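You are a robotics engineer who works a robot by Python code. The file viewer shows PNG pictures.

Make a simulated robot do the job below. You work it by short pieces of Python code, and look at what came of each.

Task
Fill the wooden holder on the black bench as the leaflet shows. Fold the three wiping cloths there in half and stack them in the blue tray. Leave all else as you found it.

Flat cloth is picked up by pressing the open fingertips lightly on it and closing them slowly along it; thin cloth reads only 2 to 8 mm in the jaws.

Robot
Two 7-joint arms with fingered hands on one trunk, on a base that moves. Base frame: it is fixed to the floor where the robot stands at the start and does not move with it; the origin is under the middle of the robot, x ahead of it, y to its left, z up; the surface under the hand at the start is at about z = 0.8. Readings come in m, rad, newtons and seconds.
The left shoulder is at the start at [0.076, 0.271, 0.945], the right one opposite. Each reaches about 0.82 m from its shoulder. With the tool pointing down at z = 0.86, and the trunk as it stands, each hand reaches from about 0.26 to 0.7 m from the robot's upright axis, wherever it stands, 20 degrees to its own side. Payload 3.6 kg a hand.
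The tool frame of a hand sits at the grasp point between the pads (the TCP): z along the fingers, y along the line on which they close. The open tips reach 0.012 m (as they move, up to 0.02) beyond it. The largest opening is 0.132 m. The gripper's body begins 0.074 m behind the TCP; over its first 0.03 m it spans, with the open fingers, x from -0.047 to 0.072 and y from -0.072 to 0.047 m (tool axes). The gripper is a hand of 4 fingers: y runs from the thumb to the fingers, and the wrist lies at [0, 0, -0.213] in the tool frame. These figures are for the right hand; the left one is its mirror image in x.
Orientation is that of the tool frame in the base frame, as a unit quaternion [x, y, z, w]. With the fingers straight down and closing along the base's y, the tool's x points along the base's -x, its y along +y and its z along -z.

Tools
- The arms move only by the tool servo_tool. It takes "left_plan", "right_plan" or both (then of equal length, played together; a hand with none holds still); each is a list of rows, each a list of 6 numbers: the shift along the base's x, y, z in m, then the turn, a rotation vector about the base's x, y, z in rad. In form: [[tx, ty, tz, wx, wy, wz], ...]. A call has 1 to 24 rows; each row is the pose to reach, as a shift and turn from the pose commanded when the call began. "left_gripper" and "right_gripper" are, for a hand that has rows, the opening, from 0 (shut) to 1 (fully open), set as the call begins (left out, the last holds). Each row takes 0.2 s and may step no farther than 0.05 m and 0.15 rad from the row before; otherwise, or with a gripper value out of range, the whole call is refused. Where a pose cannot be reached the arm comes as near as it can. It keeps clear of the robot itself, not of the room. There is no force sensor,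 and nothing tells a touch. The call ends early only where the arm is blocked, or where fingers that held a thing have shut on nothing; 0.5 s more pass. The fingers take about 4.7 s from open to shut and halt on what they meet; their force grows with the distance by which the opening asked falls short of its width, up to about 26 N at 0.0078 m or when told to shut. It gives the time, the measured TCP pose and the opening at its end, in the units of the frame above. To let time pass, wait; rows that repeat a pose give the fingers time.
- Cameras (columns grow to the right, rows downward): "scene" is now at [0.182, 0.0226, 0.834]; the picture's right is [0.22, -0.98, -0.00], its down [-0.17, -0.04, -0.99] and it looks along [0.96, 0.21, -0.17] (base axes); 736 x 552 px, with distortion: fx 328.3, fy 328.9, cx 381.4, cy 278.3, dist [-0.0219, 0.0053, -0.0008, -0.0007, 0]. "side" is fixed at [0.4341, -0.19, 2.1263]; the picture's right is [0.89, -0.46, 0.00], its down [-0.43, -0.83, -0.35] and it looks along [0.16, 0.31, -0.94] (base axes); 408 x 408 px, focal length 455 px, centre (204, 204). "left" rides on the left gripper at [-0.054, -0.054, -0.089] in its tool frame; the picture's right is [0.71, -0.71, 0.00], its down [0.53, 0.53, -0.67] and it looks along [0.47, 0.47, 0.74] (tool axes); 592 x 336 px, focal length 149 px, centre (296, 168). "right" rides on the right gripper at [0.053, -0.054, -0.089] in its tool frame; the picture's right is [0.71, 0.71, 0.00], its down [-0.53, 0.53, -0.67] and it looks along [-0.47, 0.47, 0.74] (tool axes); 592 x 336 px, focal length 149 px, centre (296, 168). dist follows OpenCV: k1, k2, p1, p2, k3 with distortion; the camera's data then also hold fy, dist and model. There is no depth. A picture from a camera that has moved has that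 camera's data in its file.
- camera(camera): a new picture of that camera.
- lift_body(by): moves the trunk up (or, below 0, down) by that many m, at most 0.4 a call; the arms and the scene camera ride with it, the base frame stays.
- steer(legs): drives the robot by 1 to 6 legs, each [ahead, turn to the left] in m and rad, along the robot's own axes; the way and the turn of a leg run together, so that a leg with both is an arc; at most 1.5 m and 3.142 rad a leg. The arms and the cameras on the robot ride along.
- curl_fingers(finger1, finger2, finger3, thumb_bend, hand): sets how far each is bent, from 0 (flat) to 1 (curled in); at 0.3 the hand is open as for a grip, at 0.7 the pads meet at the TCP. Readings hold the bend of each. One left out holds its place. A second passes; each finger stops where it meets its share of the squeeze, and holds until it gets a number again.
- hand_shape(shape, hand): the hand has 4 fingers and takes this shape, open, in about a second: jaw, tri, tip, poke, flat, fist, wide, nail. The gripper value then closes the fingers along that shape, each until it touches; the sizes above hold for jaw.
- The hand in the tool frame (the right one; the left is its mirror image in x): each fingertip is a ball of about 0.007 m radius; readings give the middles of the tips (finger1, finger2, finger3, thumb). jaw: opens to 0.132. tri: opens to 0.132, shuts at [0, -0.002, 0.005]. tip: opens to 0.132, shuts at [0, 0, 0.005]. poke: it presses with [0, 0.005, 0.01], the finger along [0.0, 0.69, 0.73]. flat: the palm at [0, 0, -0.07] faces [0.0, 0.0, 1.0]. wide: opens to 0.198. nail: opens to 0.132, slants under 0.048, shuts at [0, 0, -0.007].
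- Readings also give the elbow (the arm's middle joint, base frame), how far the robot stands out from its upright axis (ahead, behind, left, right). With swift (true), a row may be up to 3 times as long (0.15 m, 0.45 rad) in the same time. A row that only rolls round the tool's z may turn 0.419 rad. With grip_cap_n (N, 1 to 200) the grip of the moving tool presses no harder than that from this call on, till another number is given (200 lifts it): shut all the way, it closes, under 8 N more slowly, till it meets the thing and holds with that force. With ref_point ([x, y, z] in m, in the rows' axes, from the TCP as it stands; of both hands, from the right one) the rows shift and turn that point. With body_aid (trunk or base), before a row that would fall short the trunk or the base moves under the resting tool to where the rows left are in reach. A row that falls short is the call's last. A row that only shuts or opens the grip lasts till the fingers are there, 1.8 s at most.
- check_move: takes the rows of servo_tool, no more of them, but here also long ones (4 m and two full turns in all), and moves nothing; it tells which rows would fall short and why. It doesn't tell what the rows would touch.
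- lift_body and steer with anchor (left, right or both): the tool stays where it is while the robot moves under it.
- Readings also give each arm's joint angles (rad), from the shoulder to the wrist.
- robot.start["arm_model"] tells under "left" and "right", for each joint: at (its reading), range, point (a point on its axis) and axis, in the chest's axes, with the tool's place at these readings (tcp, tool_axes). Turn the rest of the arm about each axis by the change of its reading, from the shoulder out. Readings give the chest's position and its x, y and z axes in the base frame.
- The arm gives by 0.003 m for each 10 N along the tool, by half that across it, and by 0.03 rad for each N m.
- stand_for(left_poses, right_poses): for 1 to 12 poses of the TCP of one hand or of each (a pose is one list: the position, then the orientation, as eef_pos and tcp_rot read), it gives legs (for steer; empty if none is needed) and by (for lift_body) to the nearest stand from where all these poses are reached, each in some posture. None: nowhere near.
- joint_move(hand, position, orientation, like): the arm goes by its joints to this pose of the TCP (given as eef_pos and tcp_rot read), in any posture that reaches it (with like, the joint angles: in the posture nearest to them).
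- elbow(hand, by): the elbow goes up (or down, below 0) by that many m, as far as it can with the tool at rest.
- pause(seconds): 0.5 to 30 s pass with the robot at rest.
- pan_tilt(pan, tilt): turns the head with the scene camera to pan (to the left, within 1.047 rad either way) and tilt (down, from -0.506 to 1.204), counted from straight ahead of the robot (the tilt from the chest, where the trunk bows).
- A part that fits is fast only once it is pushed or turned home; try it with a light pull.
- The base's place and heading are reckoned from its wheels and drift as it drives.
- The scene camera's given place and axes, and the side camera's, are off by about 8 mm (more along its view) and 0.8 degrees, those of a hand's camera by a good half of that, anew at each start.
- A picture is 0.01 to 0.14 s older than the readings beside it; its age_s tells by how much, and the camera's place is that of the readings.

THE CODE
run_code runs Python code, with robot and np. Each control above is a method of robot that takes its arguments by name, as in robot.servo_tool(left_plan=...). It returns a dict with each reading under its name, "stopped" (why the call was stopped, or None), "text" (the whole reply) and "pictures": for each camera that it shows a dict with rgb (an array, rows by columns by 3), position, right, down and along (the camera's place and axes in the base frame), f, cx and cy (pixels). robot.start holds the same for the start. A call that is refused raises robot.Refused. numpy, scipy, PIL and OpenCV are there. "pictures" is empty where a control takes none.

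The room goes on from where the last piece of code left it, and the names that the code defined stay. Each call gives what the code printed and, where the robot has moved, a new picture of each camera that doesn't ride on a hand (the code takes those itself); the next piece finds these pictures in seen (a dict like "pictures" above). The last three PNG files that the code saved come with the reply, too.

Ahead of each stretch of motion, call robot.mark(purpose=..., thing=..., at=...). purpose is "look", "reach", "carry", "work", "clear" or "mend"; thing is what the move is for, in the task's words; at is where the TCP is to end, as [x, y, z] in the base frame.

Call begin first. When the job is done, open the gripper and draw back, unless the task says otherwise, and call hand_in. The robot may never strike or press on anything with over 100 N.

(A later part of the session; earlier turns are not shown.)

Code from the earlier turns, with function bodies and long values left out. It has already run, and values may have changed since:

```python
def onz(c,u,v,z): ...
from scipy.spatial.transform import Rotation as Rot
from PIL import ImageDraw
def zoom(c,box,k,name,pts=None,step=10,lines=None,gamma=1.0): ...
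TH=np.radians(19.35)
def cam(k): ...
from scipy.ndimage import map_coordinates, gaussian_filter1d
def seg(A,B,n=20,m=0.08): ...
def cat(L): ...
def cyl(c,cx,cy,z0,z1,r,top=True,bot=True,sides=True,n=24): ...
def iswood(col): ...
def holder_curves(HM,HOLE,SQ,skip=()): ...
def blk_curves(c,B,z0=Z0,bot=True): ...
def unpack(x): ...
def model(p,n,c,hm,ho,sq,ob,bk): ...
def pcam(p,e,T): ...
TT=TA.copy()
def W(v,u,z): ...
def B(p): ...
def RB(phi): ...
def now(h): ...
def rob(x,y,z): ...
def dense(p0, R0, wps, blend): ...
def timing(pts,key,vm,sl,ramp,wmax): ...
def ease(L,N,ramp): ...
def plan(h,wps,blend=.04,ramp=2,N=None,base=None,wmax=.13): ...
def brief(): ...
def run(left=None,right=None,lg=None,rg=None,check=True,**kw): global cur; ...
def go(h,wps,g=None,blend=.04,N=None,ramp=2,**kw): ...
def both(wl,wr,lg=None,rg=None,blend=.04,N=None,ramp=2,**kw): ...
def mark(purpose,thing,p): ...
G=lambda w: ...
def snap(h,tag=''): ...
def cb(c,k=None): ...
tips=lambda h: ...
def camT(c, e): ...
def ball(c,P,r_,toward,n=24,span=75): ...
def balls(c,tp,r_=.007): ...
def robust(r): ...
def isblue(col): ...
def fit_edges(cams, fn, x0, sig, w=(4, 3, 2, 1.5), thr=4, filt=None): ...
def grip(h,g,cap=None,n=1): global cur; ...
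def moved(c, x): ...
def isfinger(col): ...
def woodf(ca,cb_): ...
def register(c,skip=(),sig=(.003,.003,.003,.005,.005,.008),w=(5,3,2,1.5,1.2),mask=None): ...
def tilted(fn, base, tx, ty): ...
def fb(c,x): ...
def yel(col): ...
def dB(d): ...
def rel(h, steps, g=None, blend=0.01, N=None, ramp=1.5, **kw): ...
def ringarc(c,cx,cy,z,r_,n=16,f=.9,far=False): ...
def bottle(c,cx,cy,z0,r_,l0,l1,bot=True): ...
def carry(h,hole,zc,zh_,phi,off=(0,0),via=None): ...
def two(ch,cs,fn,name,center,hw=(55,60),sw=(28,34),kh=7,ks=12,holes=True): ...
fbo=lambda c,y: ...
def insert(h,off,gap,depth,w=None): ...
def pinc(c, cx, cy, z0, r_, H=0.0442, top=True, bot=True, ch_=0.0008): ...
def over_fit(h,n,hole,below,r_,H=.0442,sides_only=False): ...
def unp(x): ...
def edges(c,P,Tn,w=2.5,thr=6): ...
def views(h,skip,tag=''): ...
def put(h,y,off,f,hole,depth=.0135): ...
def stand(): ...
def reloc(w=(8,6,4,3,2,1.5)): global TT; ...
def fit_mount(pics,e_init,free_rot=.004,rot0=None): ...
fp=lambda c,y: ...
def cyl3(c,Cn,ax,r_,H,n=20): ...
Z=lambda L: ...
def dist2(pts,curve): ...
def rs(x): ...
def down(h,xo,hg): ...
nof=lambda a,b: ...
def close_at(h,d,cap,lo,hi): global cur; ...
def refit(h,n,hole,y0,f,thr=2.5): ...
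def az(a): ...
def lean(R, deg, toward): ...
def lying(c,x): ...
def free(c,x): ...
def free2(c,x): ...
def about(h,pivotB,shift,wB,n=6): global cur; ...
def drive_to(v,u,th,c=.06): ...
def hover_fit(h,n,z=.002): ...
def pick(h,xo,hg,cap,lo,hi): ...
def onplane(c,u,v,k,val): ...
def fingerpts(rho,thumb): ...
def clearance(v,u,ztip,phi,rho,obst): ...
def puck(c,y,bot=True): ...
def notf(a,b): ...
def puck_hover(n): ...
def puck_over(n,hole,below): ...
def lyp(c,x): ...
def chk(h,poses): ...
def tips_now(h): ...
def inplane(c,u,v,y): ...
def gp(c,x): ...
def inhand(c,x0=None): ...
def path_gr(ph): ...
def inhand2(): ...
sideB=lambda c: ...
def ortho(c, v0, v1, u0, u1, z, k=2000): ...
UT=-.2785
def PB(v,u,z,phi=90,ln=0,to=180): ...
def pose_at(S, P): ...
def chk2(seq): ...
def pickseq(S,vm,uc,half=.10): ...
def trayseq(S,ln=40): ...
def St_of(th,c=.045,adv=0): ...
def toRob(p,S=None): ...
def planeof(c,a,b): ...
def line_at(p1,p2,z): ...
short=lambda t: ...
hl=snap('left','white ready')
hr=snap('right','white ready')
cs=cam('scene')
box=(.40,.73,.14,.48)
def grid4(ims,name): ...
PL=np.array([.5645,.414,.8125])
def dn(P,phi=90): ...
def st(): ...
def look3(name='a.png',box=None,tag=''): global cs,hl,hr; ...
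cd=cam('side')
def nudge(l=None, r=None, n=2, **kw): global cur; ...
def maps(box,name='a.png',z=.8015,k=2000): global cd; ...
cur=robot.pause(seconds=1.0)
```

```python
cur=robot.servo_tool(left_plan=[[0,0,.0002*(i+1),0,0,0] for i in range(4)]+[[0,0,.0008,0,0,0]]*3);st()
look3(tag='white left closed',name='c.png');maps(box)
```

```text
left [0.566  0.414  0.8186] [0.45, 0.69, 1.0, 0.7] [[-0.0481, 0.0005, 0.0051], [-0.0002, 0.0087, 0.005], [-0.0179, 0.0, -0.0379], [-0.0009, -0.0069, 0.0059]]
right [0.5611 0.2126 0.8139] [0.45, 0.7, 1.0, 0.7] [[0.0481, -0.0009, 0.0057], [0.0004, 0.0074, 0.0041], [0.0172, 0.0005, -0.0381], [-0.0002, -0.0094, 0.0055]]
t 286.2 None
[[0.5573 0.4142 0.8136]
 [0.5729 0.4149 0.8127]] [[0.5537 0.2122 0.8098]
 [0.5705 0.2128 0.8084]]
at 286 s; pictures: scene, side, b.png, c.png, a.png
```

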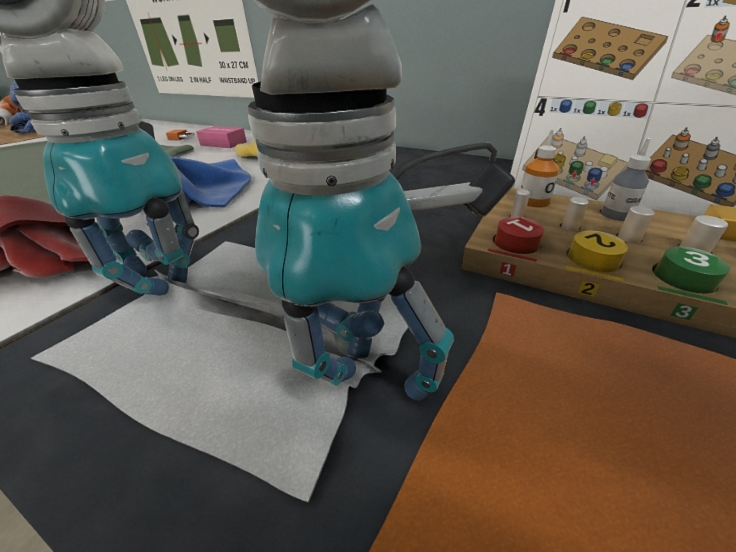

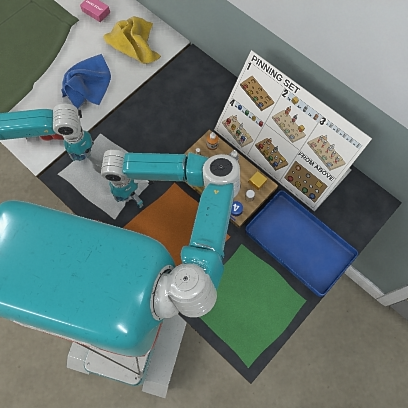

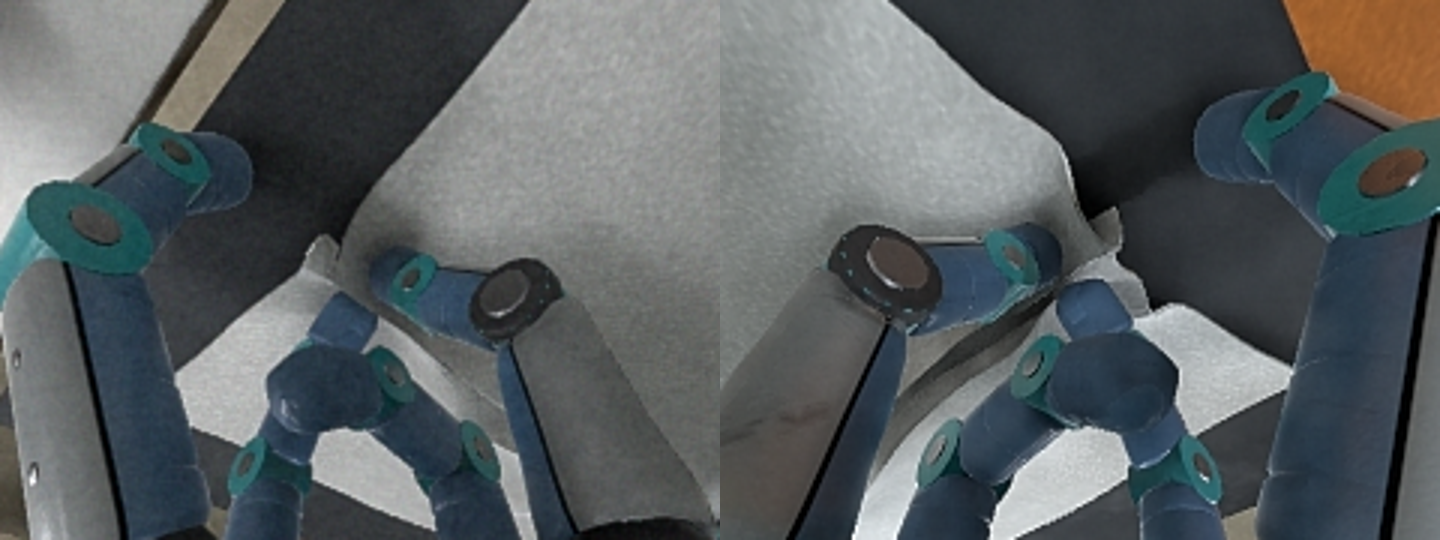

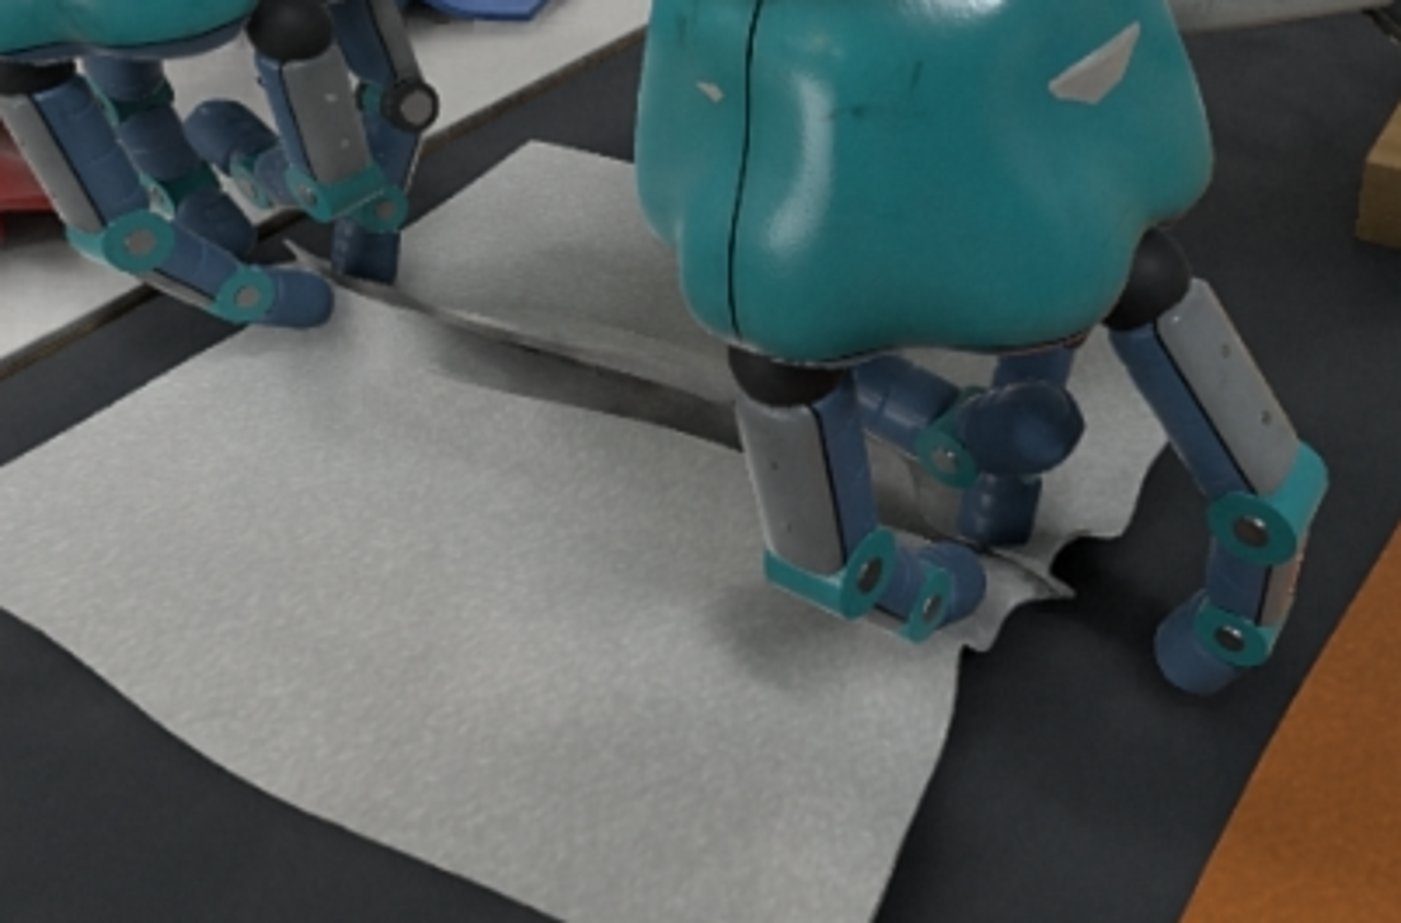

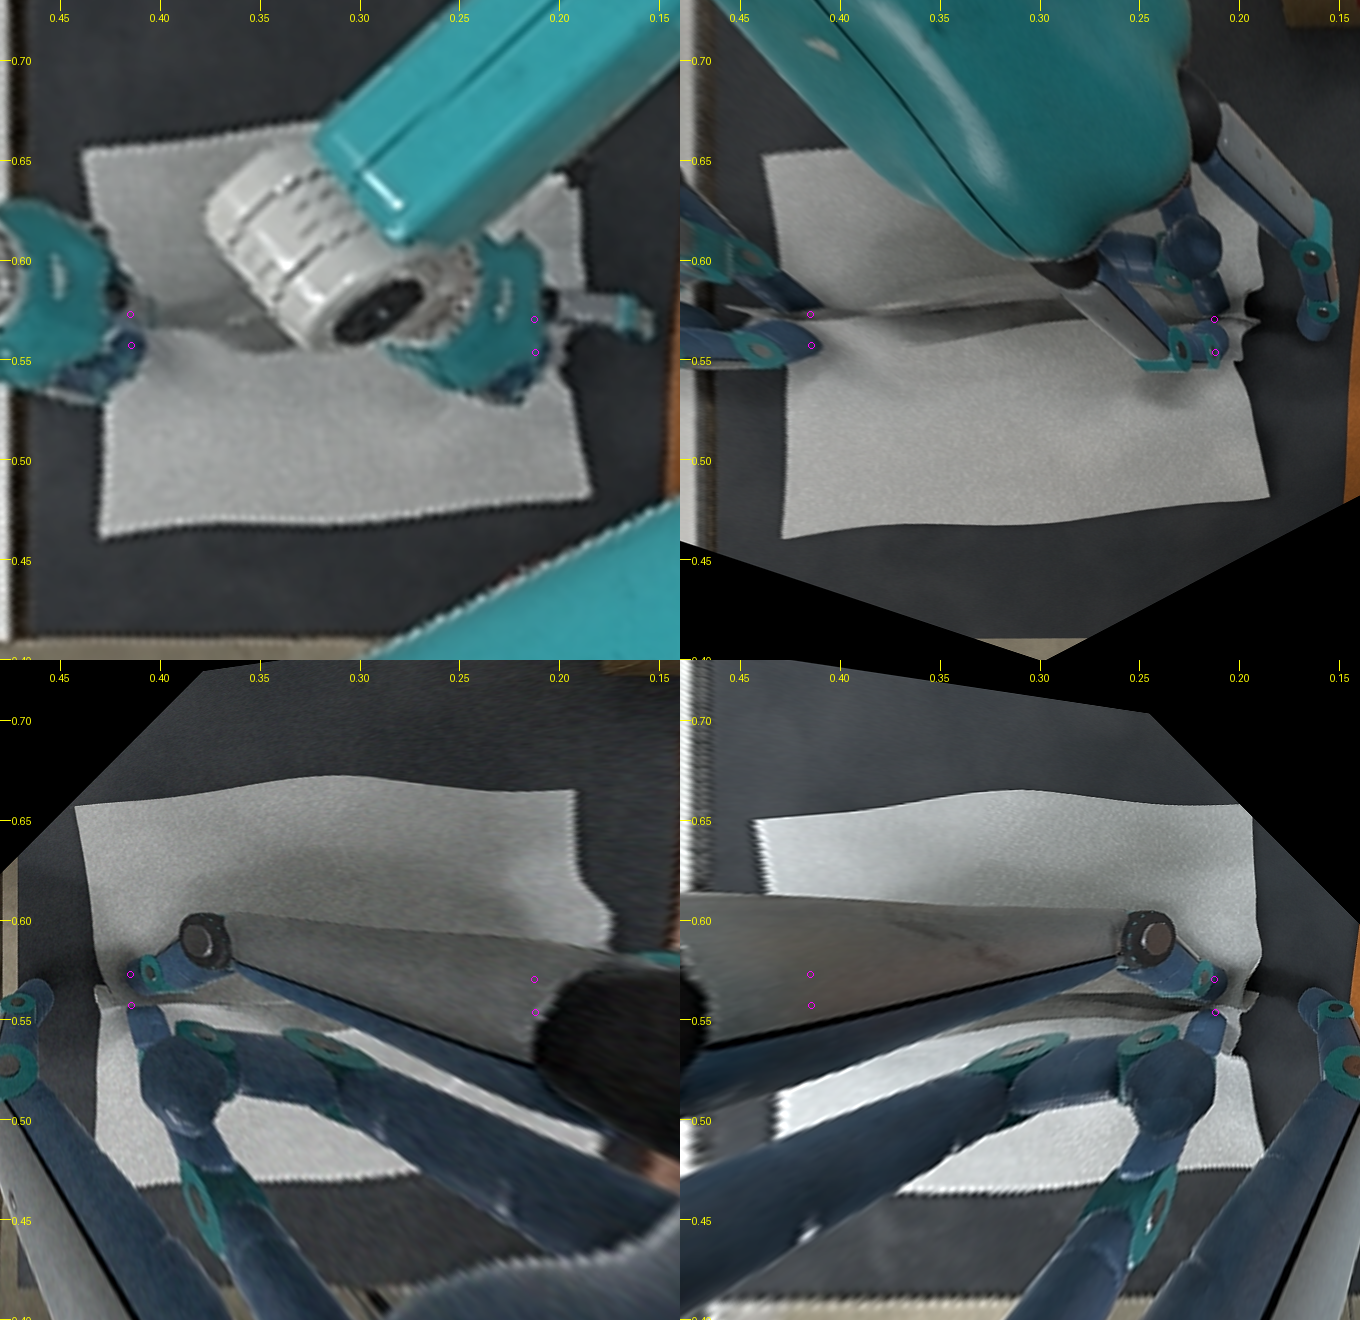

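```python
mark('work','white wiping cloth',W(.565,.414,.95))
t=ease(1.,6,2)
cur=robot.servo_tool(left_plan=[[0,0,float(.038*a),0,0,0] for a in t],right_plan=[[0,0,float(.040*a),0,0,0] for a in t]);st()
look3(tag='white lift1')
```

```text
left [0.5662 0.4146 0.8564] [0.45, 0.71, 1.0, 0.7] [[-0.0481, 0.0005, 0.0051], [0.0001, 0.0065, 0.0029], [-0.0179, 0.0, -0.0379], [0.0005, -0.0092, 0.0058]]
right [0.5626 0.2115 0.8517] [0.45, 0.72, 1.0, 0.7] [[0.0481, -0.0009, 0.0057], [0.0003, 0.0048, 0.004], [0.0172, 0.0005, -0.0381], [0.0001, -0.0101, 0.0073]]
t 287.9 None
at 288 s; pictures: scene, side, b.png, a.png
```

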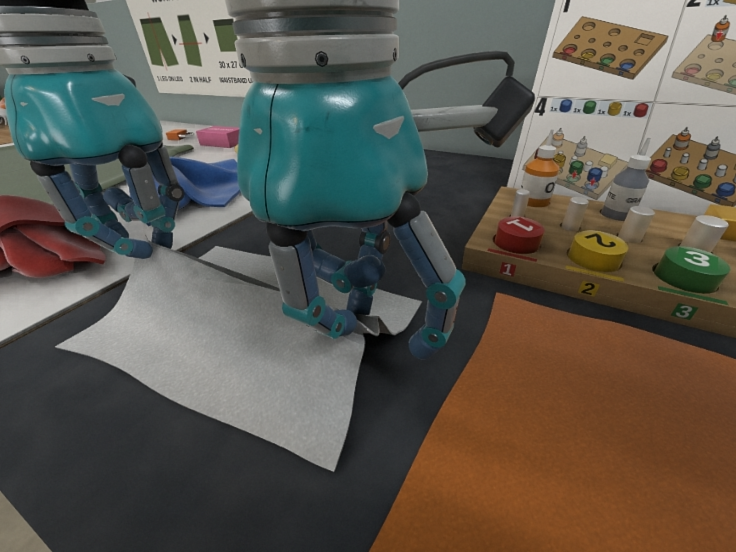

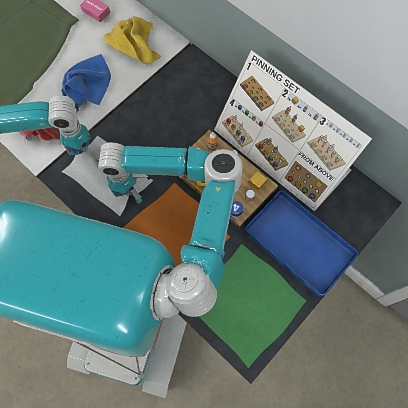

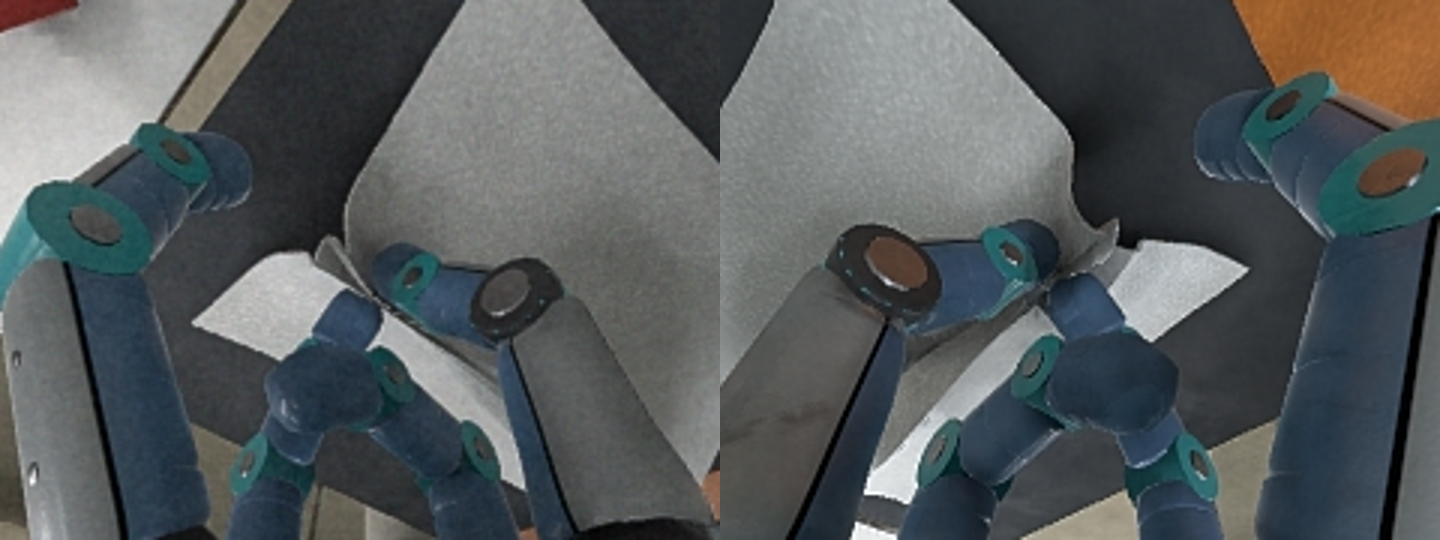

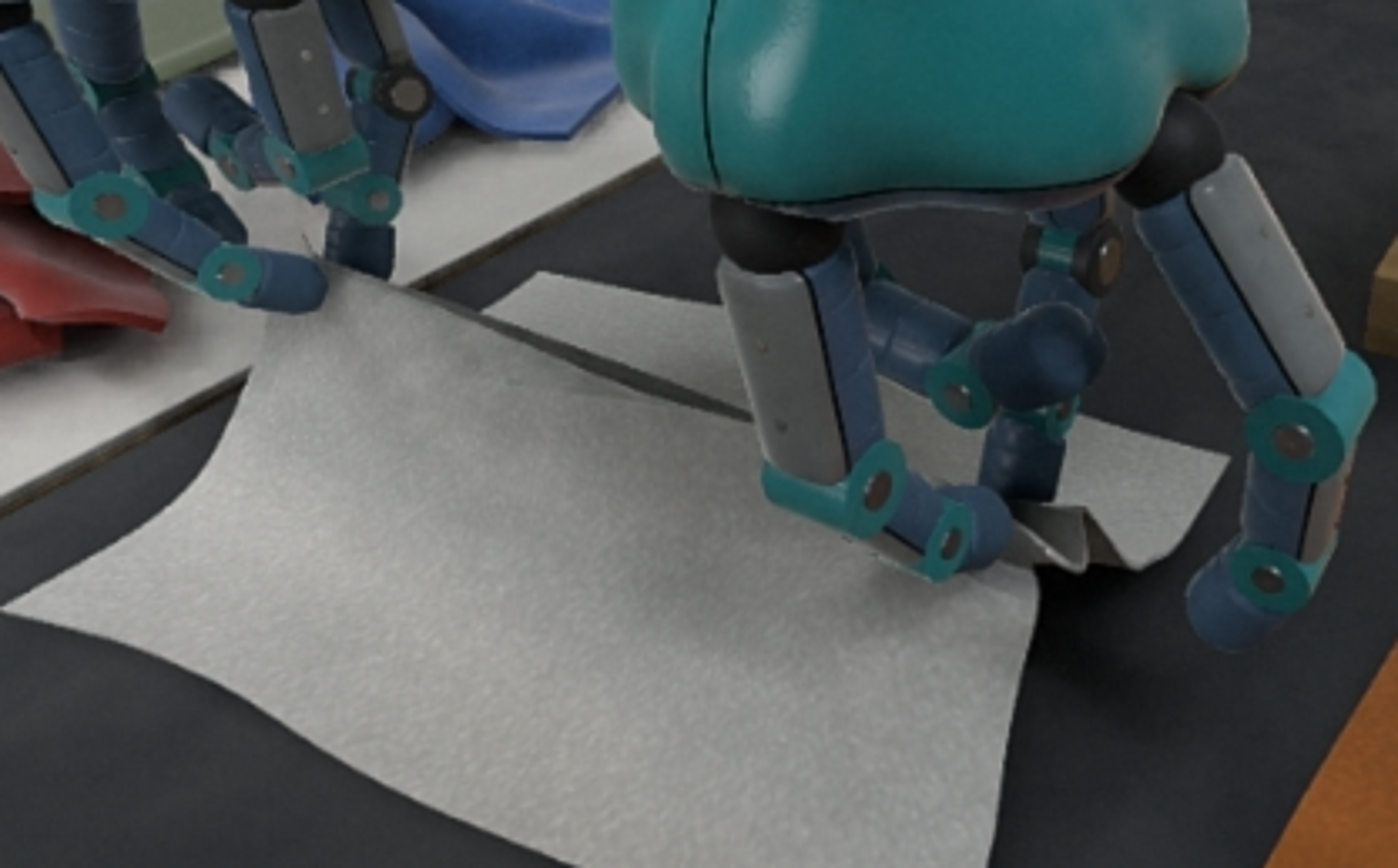

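```python
t=ease(1.,8,2)
cur=robot.servo_tool(left_plan=[[0,0,float(.102*a),0,0,0] for a in t],right_plan=[[0,0,float(.103*a),0,0,0] for a in t]);st()
look3(tag='white hanging',box=(0,0,600,450))
```

```text
left [0.5661 0.4143 0.9578] [0.45, 0.71, 1.0, 0.7] [[-0.0481, 0.0005, 0.0051], [0.0001, 0.0065, 0.0029], [-0.0179, 0.0, -0.0379], [0.0005, -0.0092, 0.0058]]
right [0.5623 0.2111 0.9551] [0.45, 0.72, 1.0, 0.7] [[0.0481, -0.0009, 0.0057], [0.0003, 0.0048, 0.004], [0.0172, 0.0005, -0.0381], [0.0001, -0.0101, 0.0073]]
t 290.0 None
at 291 s; pictures: scene, side, b.png, a.png
```

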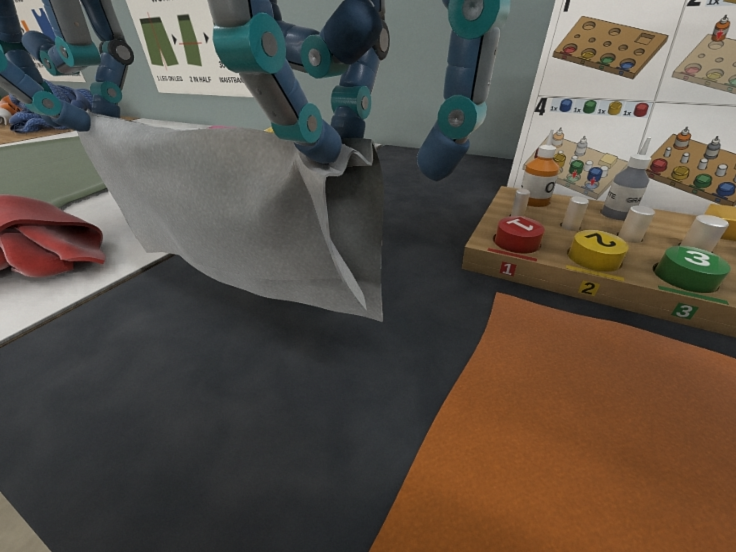

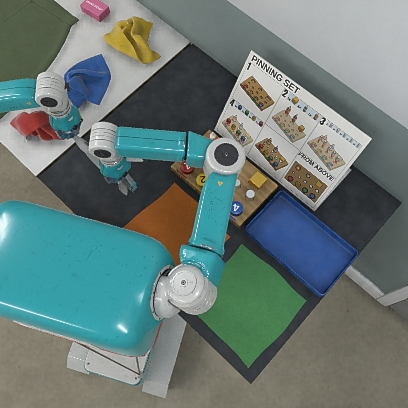

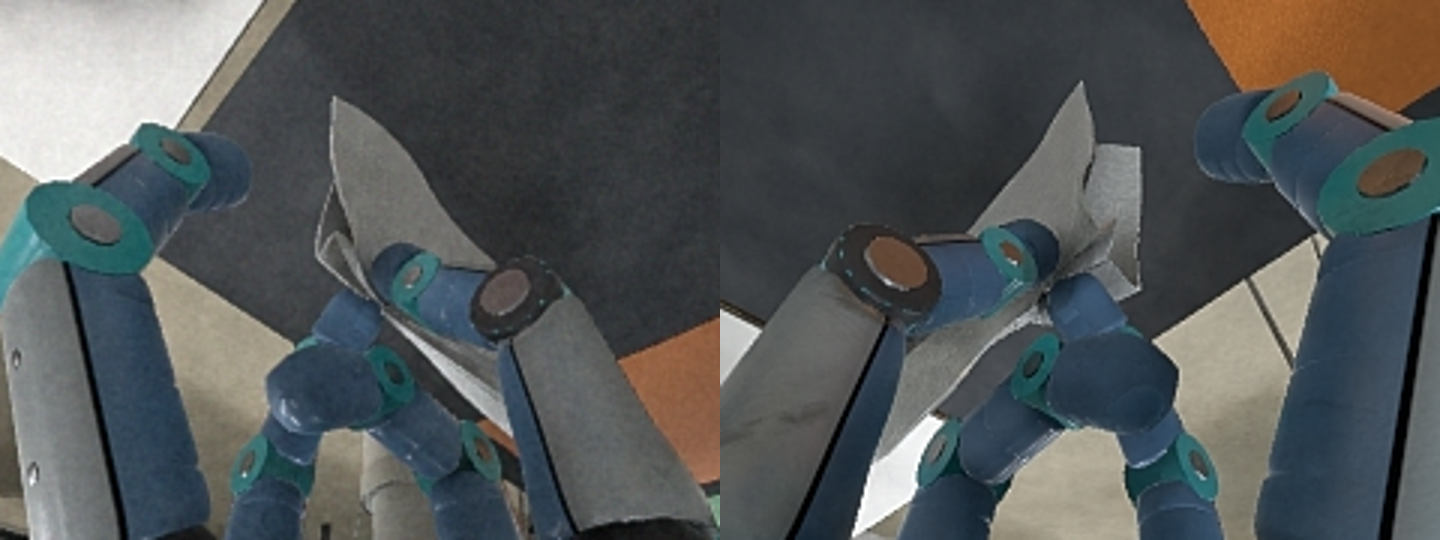

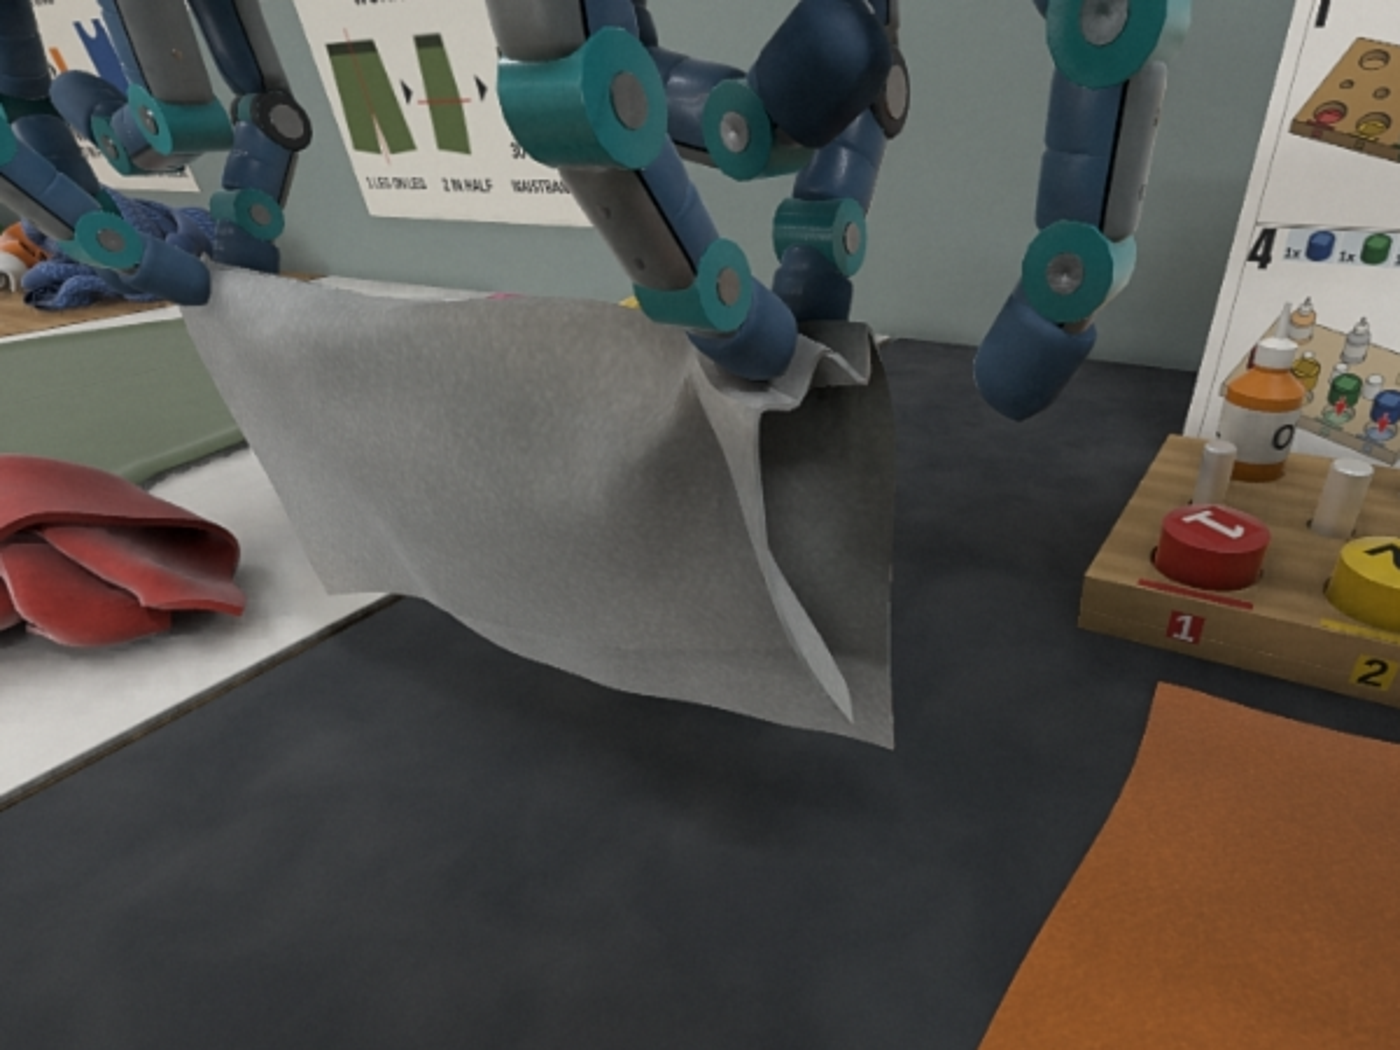

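```python
mark('carry','white wiping cloth',W(.77,UT+.1,.85))
cur=robot.steer(legs=[[-.135,0],[.06,-.74]]);print(cur['stopped'],stand());brief();st()
look3(tag='white carried',box=(0,0,736,552))
```

```text
None (np.float64(0.23307703218855685), np.float64(0.02290355299320789), np.float64(-15.180408566973856))
left vuz [0.6908 0.1048 0.9576] phi 47.5 zaxis [ 0.  0. -1.] w 0.0338 q [1.328, 0.967, -0.983, 1.957, -1.534, 1.745, 0.778]
right vuz [ 0.5505 -0.0421  0.9549] phi 47.3 zaxis [ 0.002 -0.001 -1.   ] w 0.0339 q [1.607, 0.372, -1.161, 1.862, 1.613, -1.676, -0.857]
t 294.9 stopped None chest [0.216, 0.0993, 1.1116]
left [0.6908 0.1048 0.9576] [0.45, 0.71, 1.0, 0.7] [[-0.0481, 0.0005, 0.0051], [-0.0003, 0.0045, 0.0028], [-0.0179, 0.0, -0.0379], [0.0005, -0.0092, 0.0058]]
right [ 0.5505 -0.0421  0.9549] [0.45, 0.72, 1.0, 0.7] [[0.0481, -0.0009, 0.0057], [-0.0006, 0.0039, 0.0017], [0.0172, 0.0005, -0.0381], [0.0001, -0.0101, 0.0073]]
t 294.9 None
at 296 s; pictures: scene, side, b.png, a.png
```

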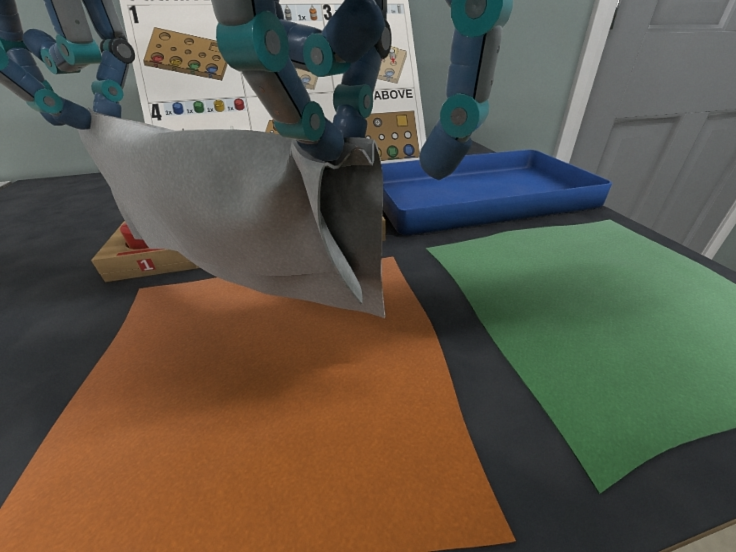

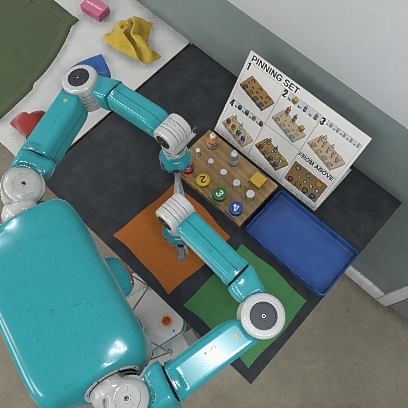

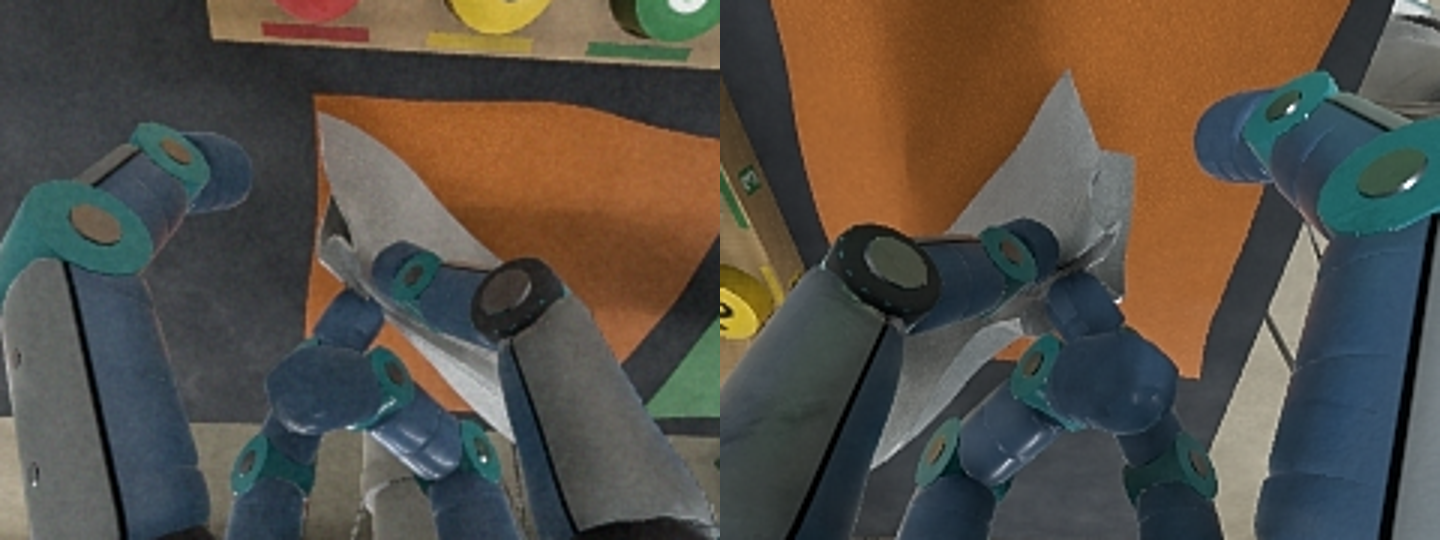

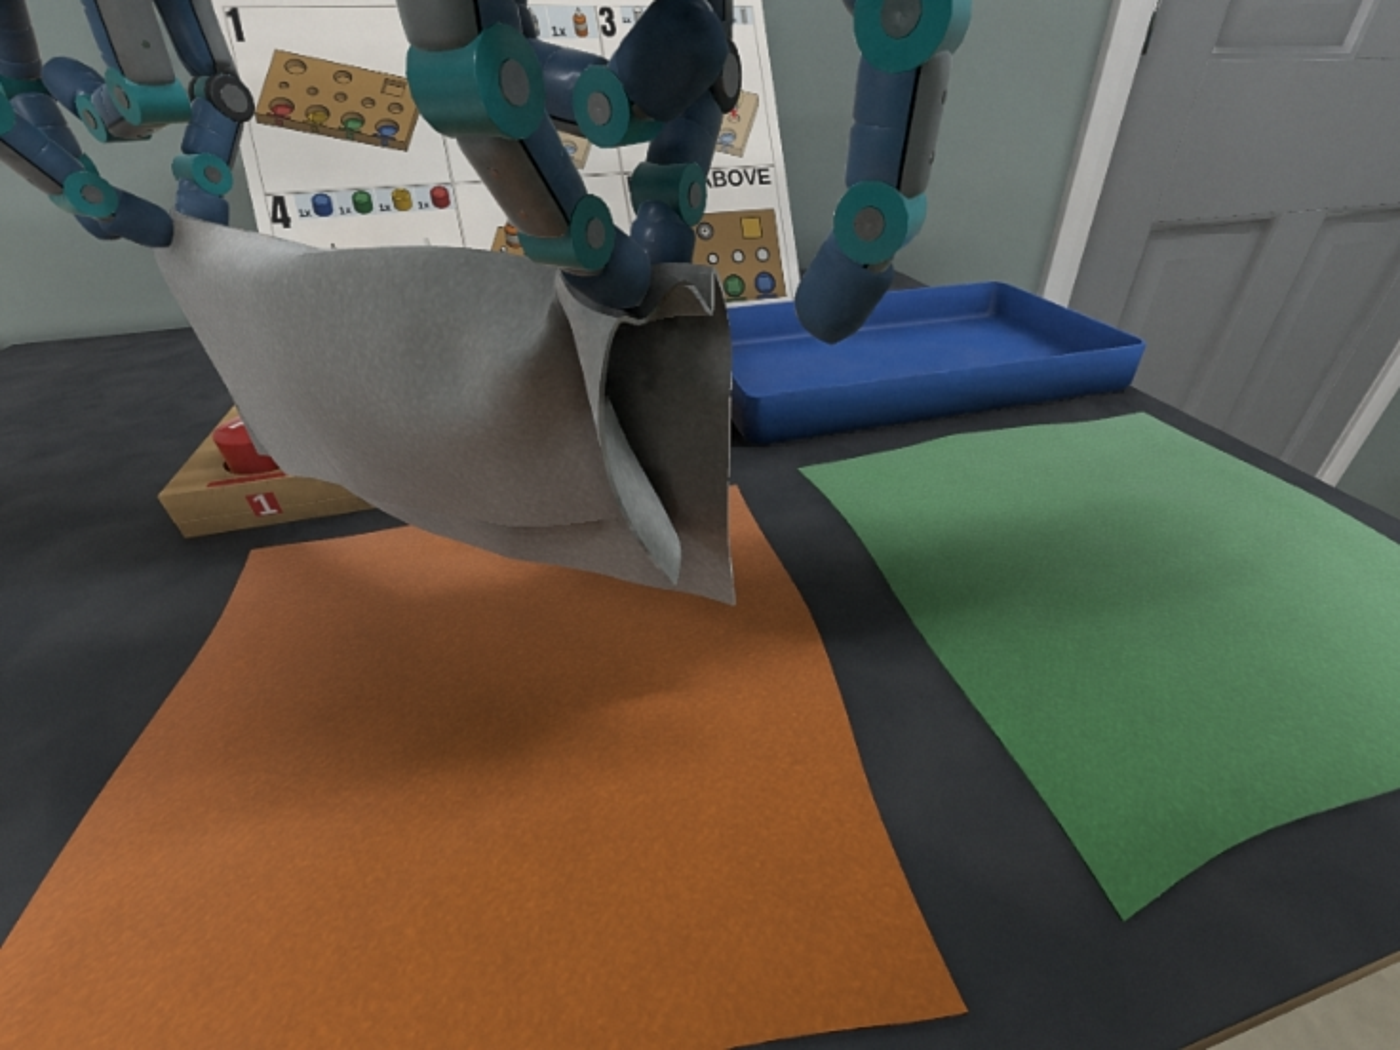

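```python
c2=cb(cs,'scene')
for nm,(u,v),z,ref in (('orange BL',(139,289),.801,(.697,.137)),('orange BR',(394,257),.801,(.683,-.112)),('orange FR',(515,541),.801,(.431,-.097)),('green BL',(426,248),.801,(.690,-.151)),('green BR',(611,219),.801,(.690,-.400)),('green FL',(600,492),.801,(.437,-.149))):
    print(nm,onz(c2,u,v,z)[:2].round(4),ref)
a=ortho(c2,.68,.95,-.47,-.08,.834,3000);a.save('a.png')
ortho(c2,.39,.76,-.45,.2,.801,2000).save('b.png')
```

```text
orange BL [0.6929 0.1278] (0.697, 0.137)
orange BR [ 0.6742 -0.1185] (0.683, -0.112)
orange FR [ 0.427  -0.0972] (0.431, -0.097)
green BL [ 0.6811 -0.1575] (0.69, -0.151)
green BR [ 0.6771 -0.4071] (0.69, -0.4)
green FL [ 0.4321 -0.1501] (0.437, -0.149)
at 296 s; pictures: a.png, b.png
```

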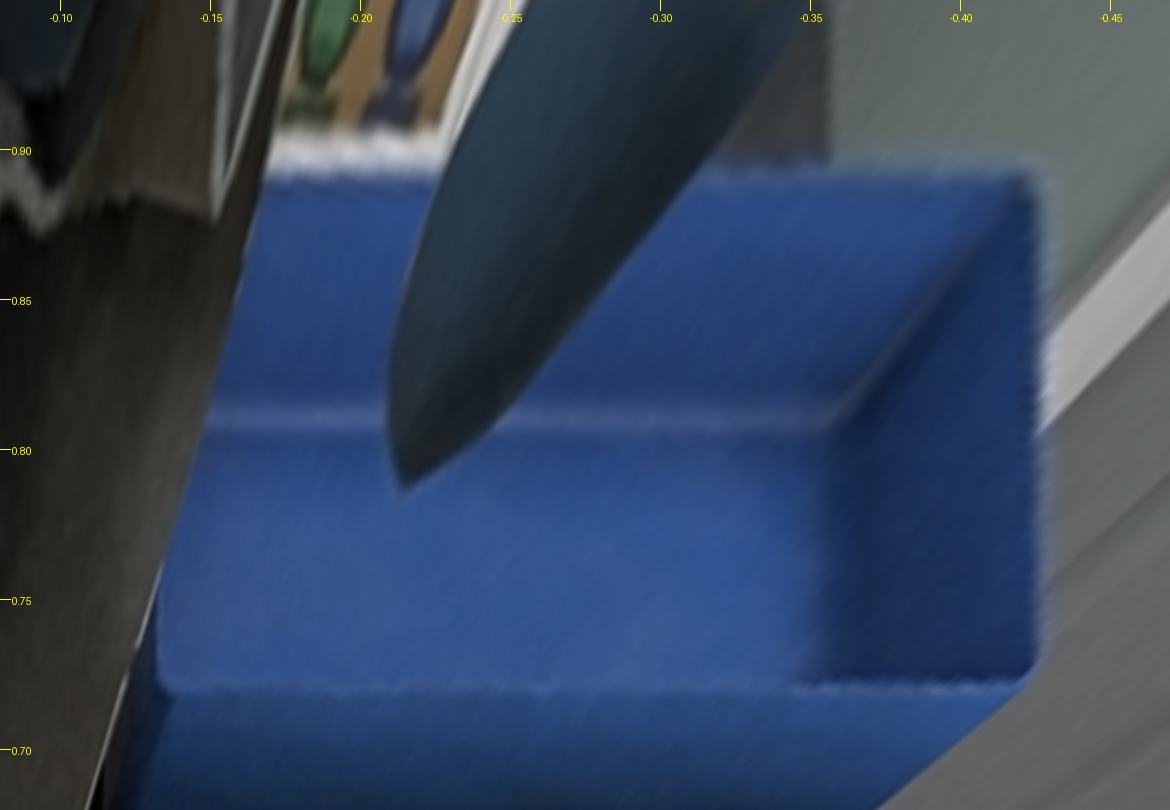

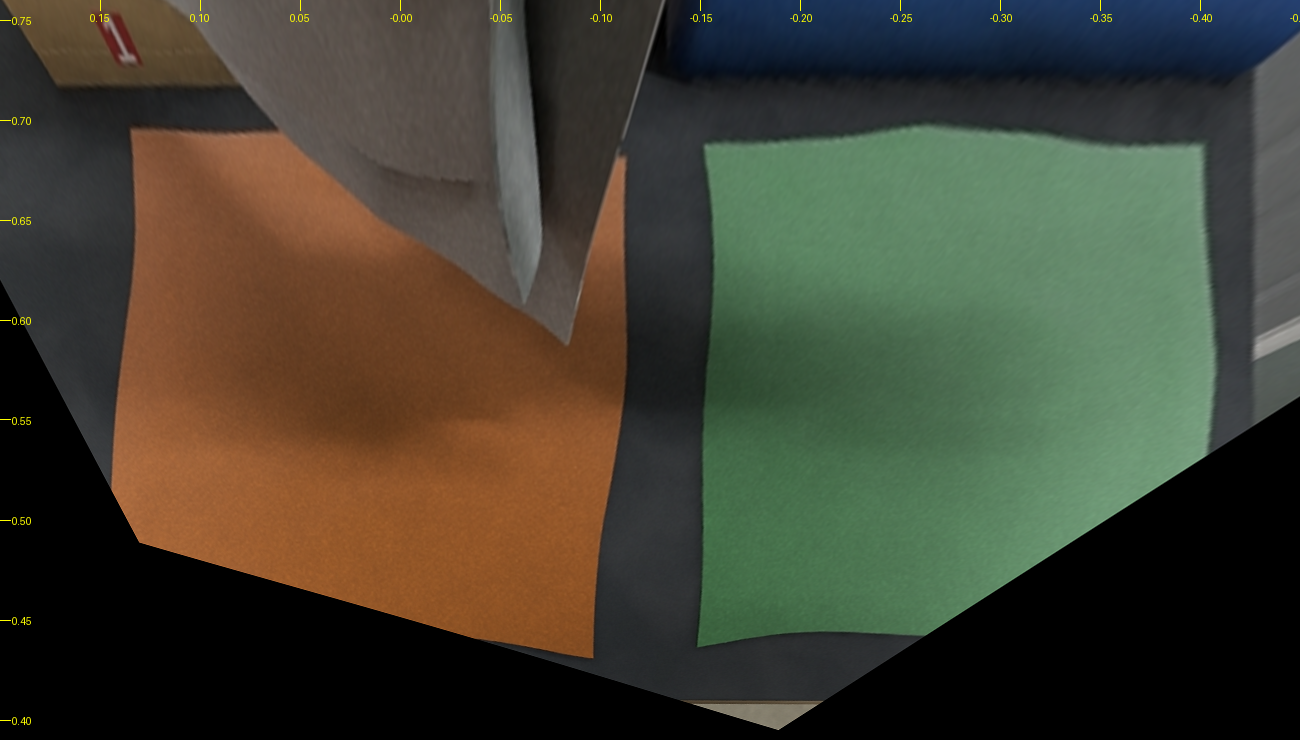

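```python
from scipy.interpolate import PchipInterpolator
def pairstate():
    pl,pr=B(now('left')[0]),B(now('right')[0]);d=pl-pr
    zs=[(Rot.from_euler('z',-(TH+TT[2]))*now(h)[1]).apply([0,0,1]) for h in('left','right')];z=np.mean(zs,0)
    ph=np.degrees(np.arctan2(d[1],d[0]))
    return np.r_[(pl+pr)/2,ph,np.degrees(np.arctan2(z@az(ph-90),-z[2])),np.hypot(*d[:2])/2,d[2]/2]
def pairposes(x,dphi=(0,0)):
    # x: mid v,u,z, azimuth of the line right->left, lean back, half width, half height difference
    out=[]
    for s,dp in zip((1,-1),dphi):
        p=x[:3]+s*(x[5]*az(x[3])+[0,0,x[6]]);out.append((W(*p),lean(RB(x[3]+dp),x[4],x[3]+90)))
    return out
def pairrows(keys,vm,blend=.03,ramp=2,N=None):
    # keys: pair states; vm: step per row on each leg; corners are rounded
    x0=pairstate();K=np.array([x0,*keys],float);sc=np.array([1,1,1,.0035,.003,1,1])
    L=np.linalg.norm(np.diff(K,axis=0)*sc,axis=1);S=np.r_[0,np.cumsum(L)];s=np.linspace(0,S[-1],600)
    X=np.c_[[np.interp(s,S,K[:,k]) for k in range(7)]].T;V=np.array(vm)[np.clip(np.searchsorted(S,s,side='right')-1,0,len(L)-1)]
    sg=blend/2/(s[1]-s[0]);n=min(int(4*sg),598)
    Xp=np.r_[2*X[0]-X[n:0:-1],X,2*X[-1]-X[-2:-n-2:-1]];X=gaussian_filter1d(Xp,sg,axis=0,mode='nearest')[n:n+600];V=gaussian_filter1d(V.astype(float),sg,mode='nearest')
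    X[0],X[-1]=K[0],K[-1]
    T=np.r_[0,np.cumsum(np.linalg.norm(np.diff(X,axis=0)*sc,axis=1)/V[1:])];N=max(N or 0,int(np.ceil(T[-1]+ramp)));tt=ease(T[-1],N,ramp)
    Y=np.c_[[np.interp(tt,T,X[:,k]) for k in range(7)]].T
    b=pairposes(x0);rows=[[],[]]
    for j,y in enumerate(Y):
        for i,((p,R),(p0,R0),h) in enumerate(zip(pairposes(y),b,('left','right'))):
            e=(R0*now(h)[1].inv()).as_rotvec()*(j+1)/len(Y)     # fade out the small start error of each hand
            rows[i].append(np.r_[p-p0,(R*R0.inv()*Rot.from_rotvec(e)).as_rotvec()])
    return np.array(rows[0]),np.array(rows[1])
x=pairstate();print(x);hw=x[5]+.001;dz=x[6]
keys=[[.665,-.19,.968,84,10,hw,dz],[.78,UT,.968,90,28,hw,dz],[.868,UT,.958,90,35,hw,dz]]
rl,rr=pairrows(keys,[.03,.028,.02],blend=.04,ramp=3);print(len(rl),np.abs(np.diff(rl,axis=0)).max(0),np.abs(np.diff(rr,axis=0)).max(0))
idx=np.linspace(0,len(rl)-1,20).round().astype(int)
endp=[pairposes(np.array(k)) for k in ([.86,UT,.91,90,35,hw,dz],[.78,UT,.848,90,35,hw,dz],[.73,UT,.89,90,35,hw,dz])]
ex=[[np.r_[e[i][0]-now(h)[0],(e[i][1]*now(h)[1].inv()).as_rotvec()] for e in endp] for i,h in enumerate(('left','right'))]
print(robot.check_move(left_plan=np.r_[rl[idx],ex[0]].tolist(),right_plan=np.r_[rr[idx],ex[1]].tolist())['text'][:500])
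```

```text
[ 0.6206  0.0313  0.9563 46.3222  0.0791  0.1015  0.0014]
22 [0.0225 0.0222 0.0022 0.0054 0.0569 0.0725] [0.0262 0.0237 0.0022 0.0054 0.0568 0.0726]
left hand would fall short: row 19, 20, 21 (row 19: the arm would meet the robot's body; short by 0.011 m and 0.017 rad; another posture of the arm reaches the last pose; with body_aid the robot looks for a place from which the rows are in reach)
left fingertips at the last pose, as now bent (base frame): [[0.729, 0.123, 0.888], [0.741, 0.076, 0.886], [0.716, 0.086, 0.923], [0.753, 0.08, 0.892]]
right fingertips at the last pose, as now bent (base frame): [[0.831, -0.161, 0.885], [0.81, -0.117,
at 298 s; pictures: scene, side
```

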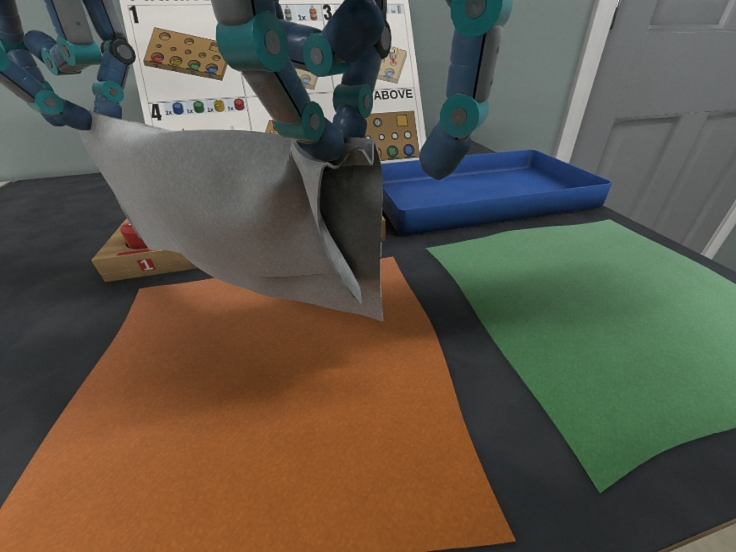

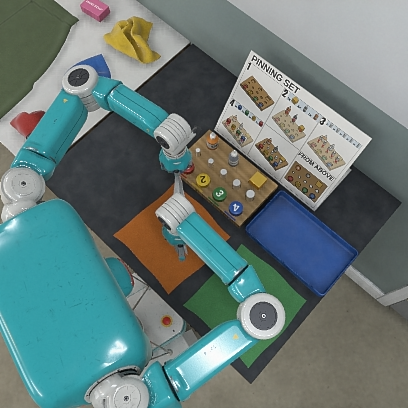

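```python
def fullcheck(rl,rr,ends):
    idx=np.unique(np.linspace(0,len(rl)-1,24-len(ends)).round().astype(int))
    ex=[[np.r_[e[i][0]-now(h)[0],(e[i][1]*now(h)[1].inv()).as_rotvec()] for e in [pairposes(np.array(k)) for k in ends]] for i,h in enumerate(('left','right'))]
    t=robot.check_move(left_plan=[*rl[idx].tolist(),*np.array(ex[0]).tolist()],right_plan=[*rr[idx].tolist(),*np.array(ex[1]).tolist()])['text'];return t.split('left fingertips')[0].strip()
keys=[[.665,-.19,.968,84,14,hw,dz],[.78,UT,.968,90,35,hw,dz],[.866,UT,.956,90,44,hw,dz]]
rl,rr=pairrows(keys,[.03,.028,.02],blend=.04,ramp=3)
t=fullcheck(rl,rr,([.86,UT,.91,90,42,hw,dz],[.78,UT,.848,90,35,hw,dz],[.73,UT,.89,90,35,hw,dz]));print(len(rl),t)
if t.startswith('every'):
    run(rl,rr);st();print(pairstate(),B(cur['left_elbow']),B(cur['right_elbow']))
    look3(tag='white over tray',box=(300,0,736,330))
```

```text
22 every row is in reach
left [ 0.8643 -0.1761  0.958 ] [0.45, 0.72, 1.0, 0.7] [[-0.0481, 0.0005, 0.0051], [-0.0003, 0.0045, 0.0028], [-0.0179, 0.0, -0.0379], [0.0009, -0.0091, 0.0075]]
right [ 0.8654 -0.3809  0.9544] [0.45, 0.73, 1.0, 0.7] [[0.0481, -0.0009, 0.0057], [-0.0006, 0.0039, 0.0017], [0.0172, 0.0005, -0.0381], [0.0001, -0.0101, 0.0073]]
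t 303.3 None
[ 0.8649 -0.2785  0.9562 90.3073 43.8703  0.1024  0.0018] [0.6013 0.0888 1.133 ] [ 0.4394 -0.462   1.101 ]
at 304 s; pictures: scene, side, b.png, a.png
```

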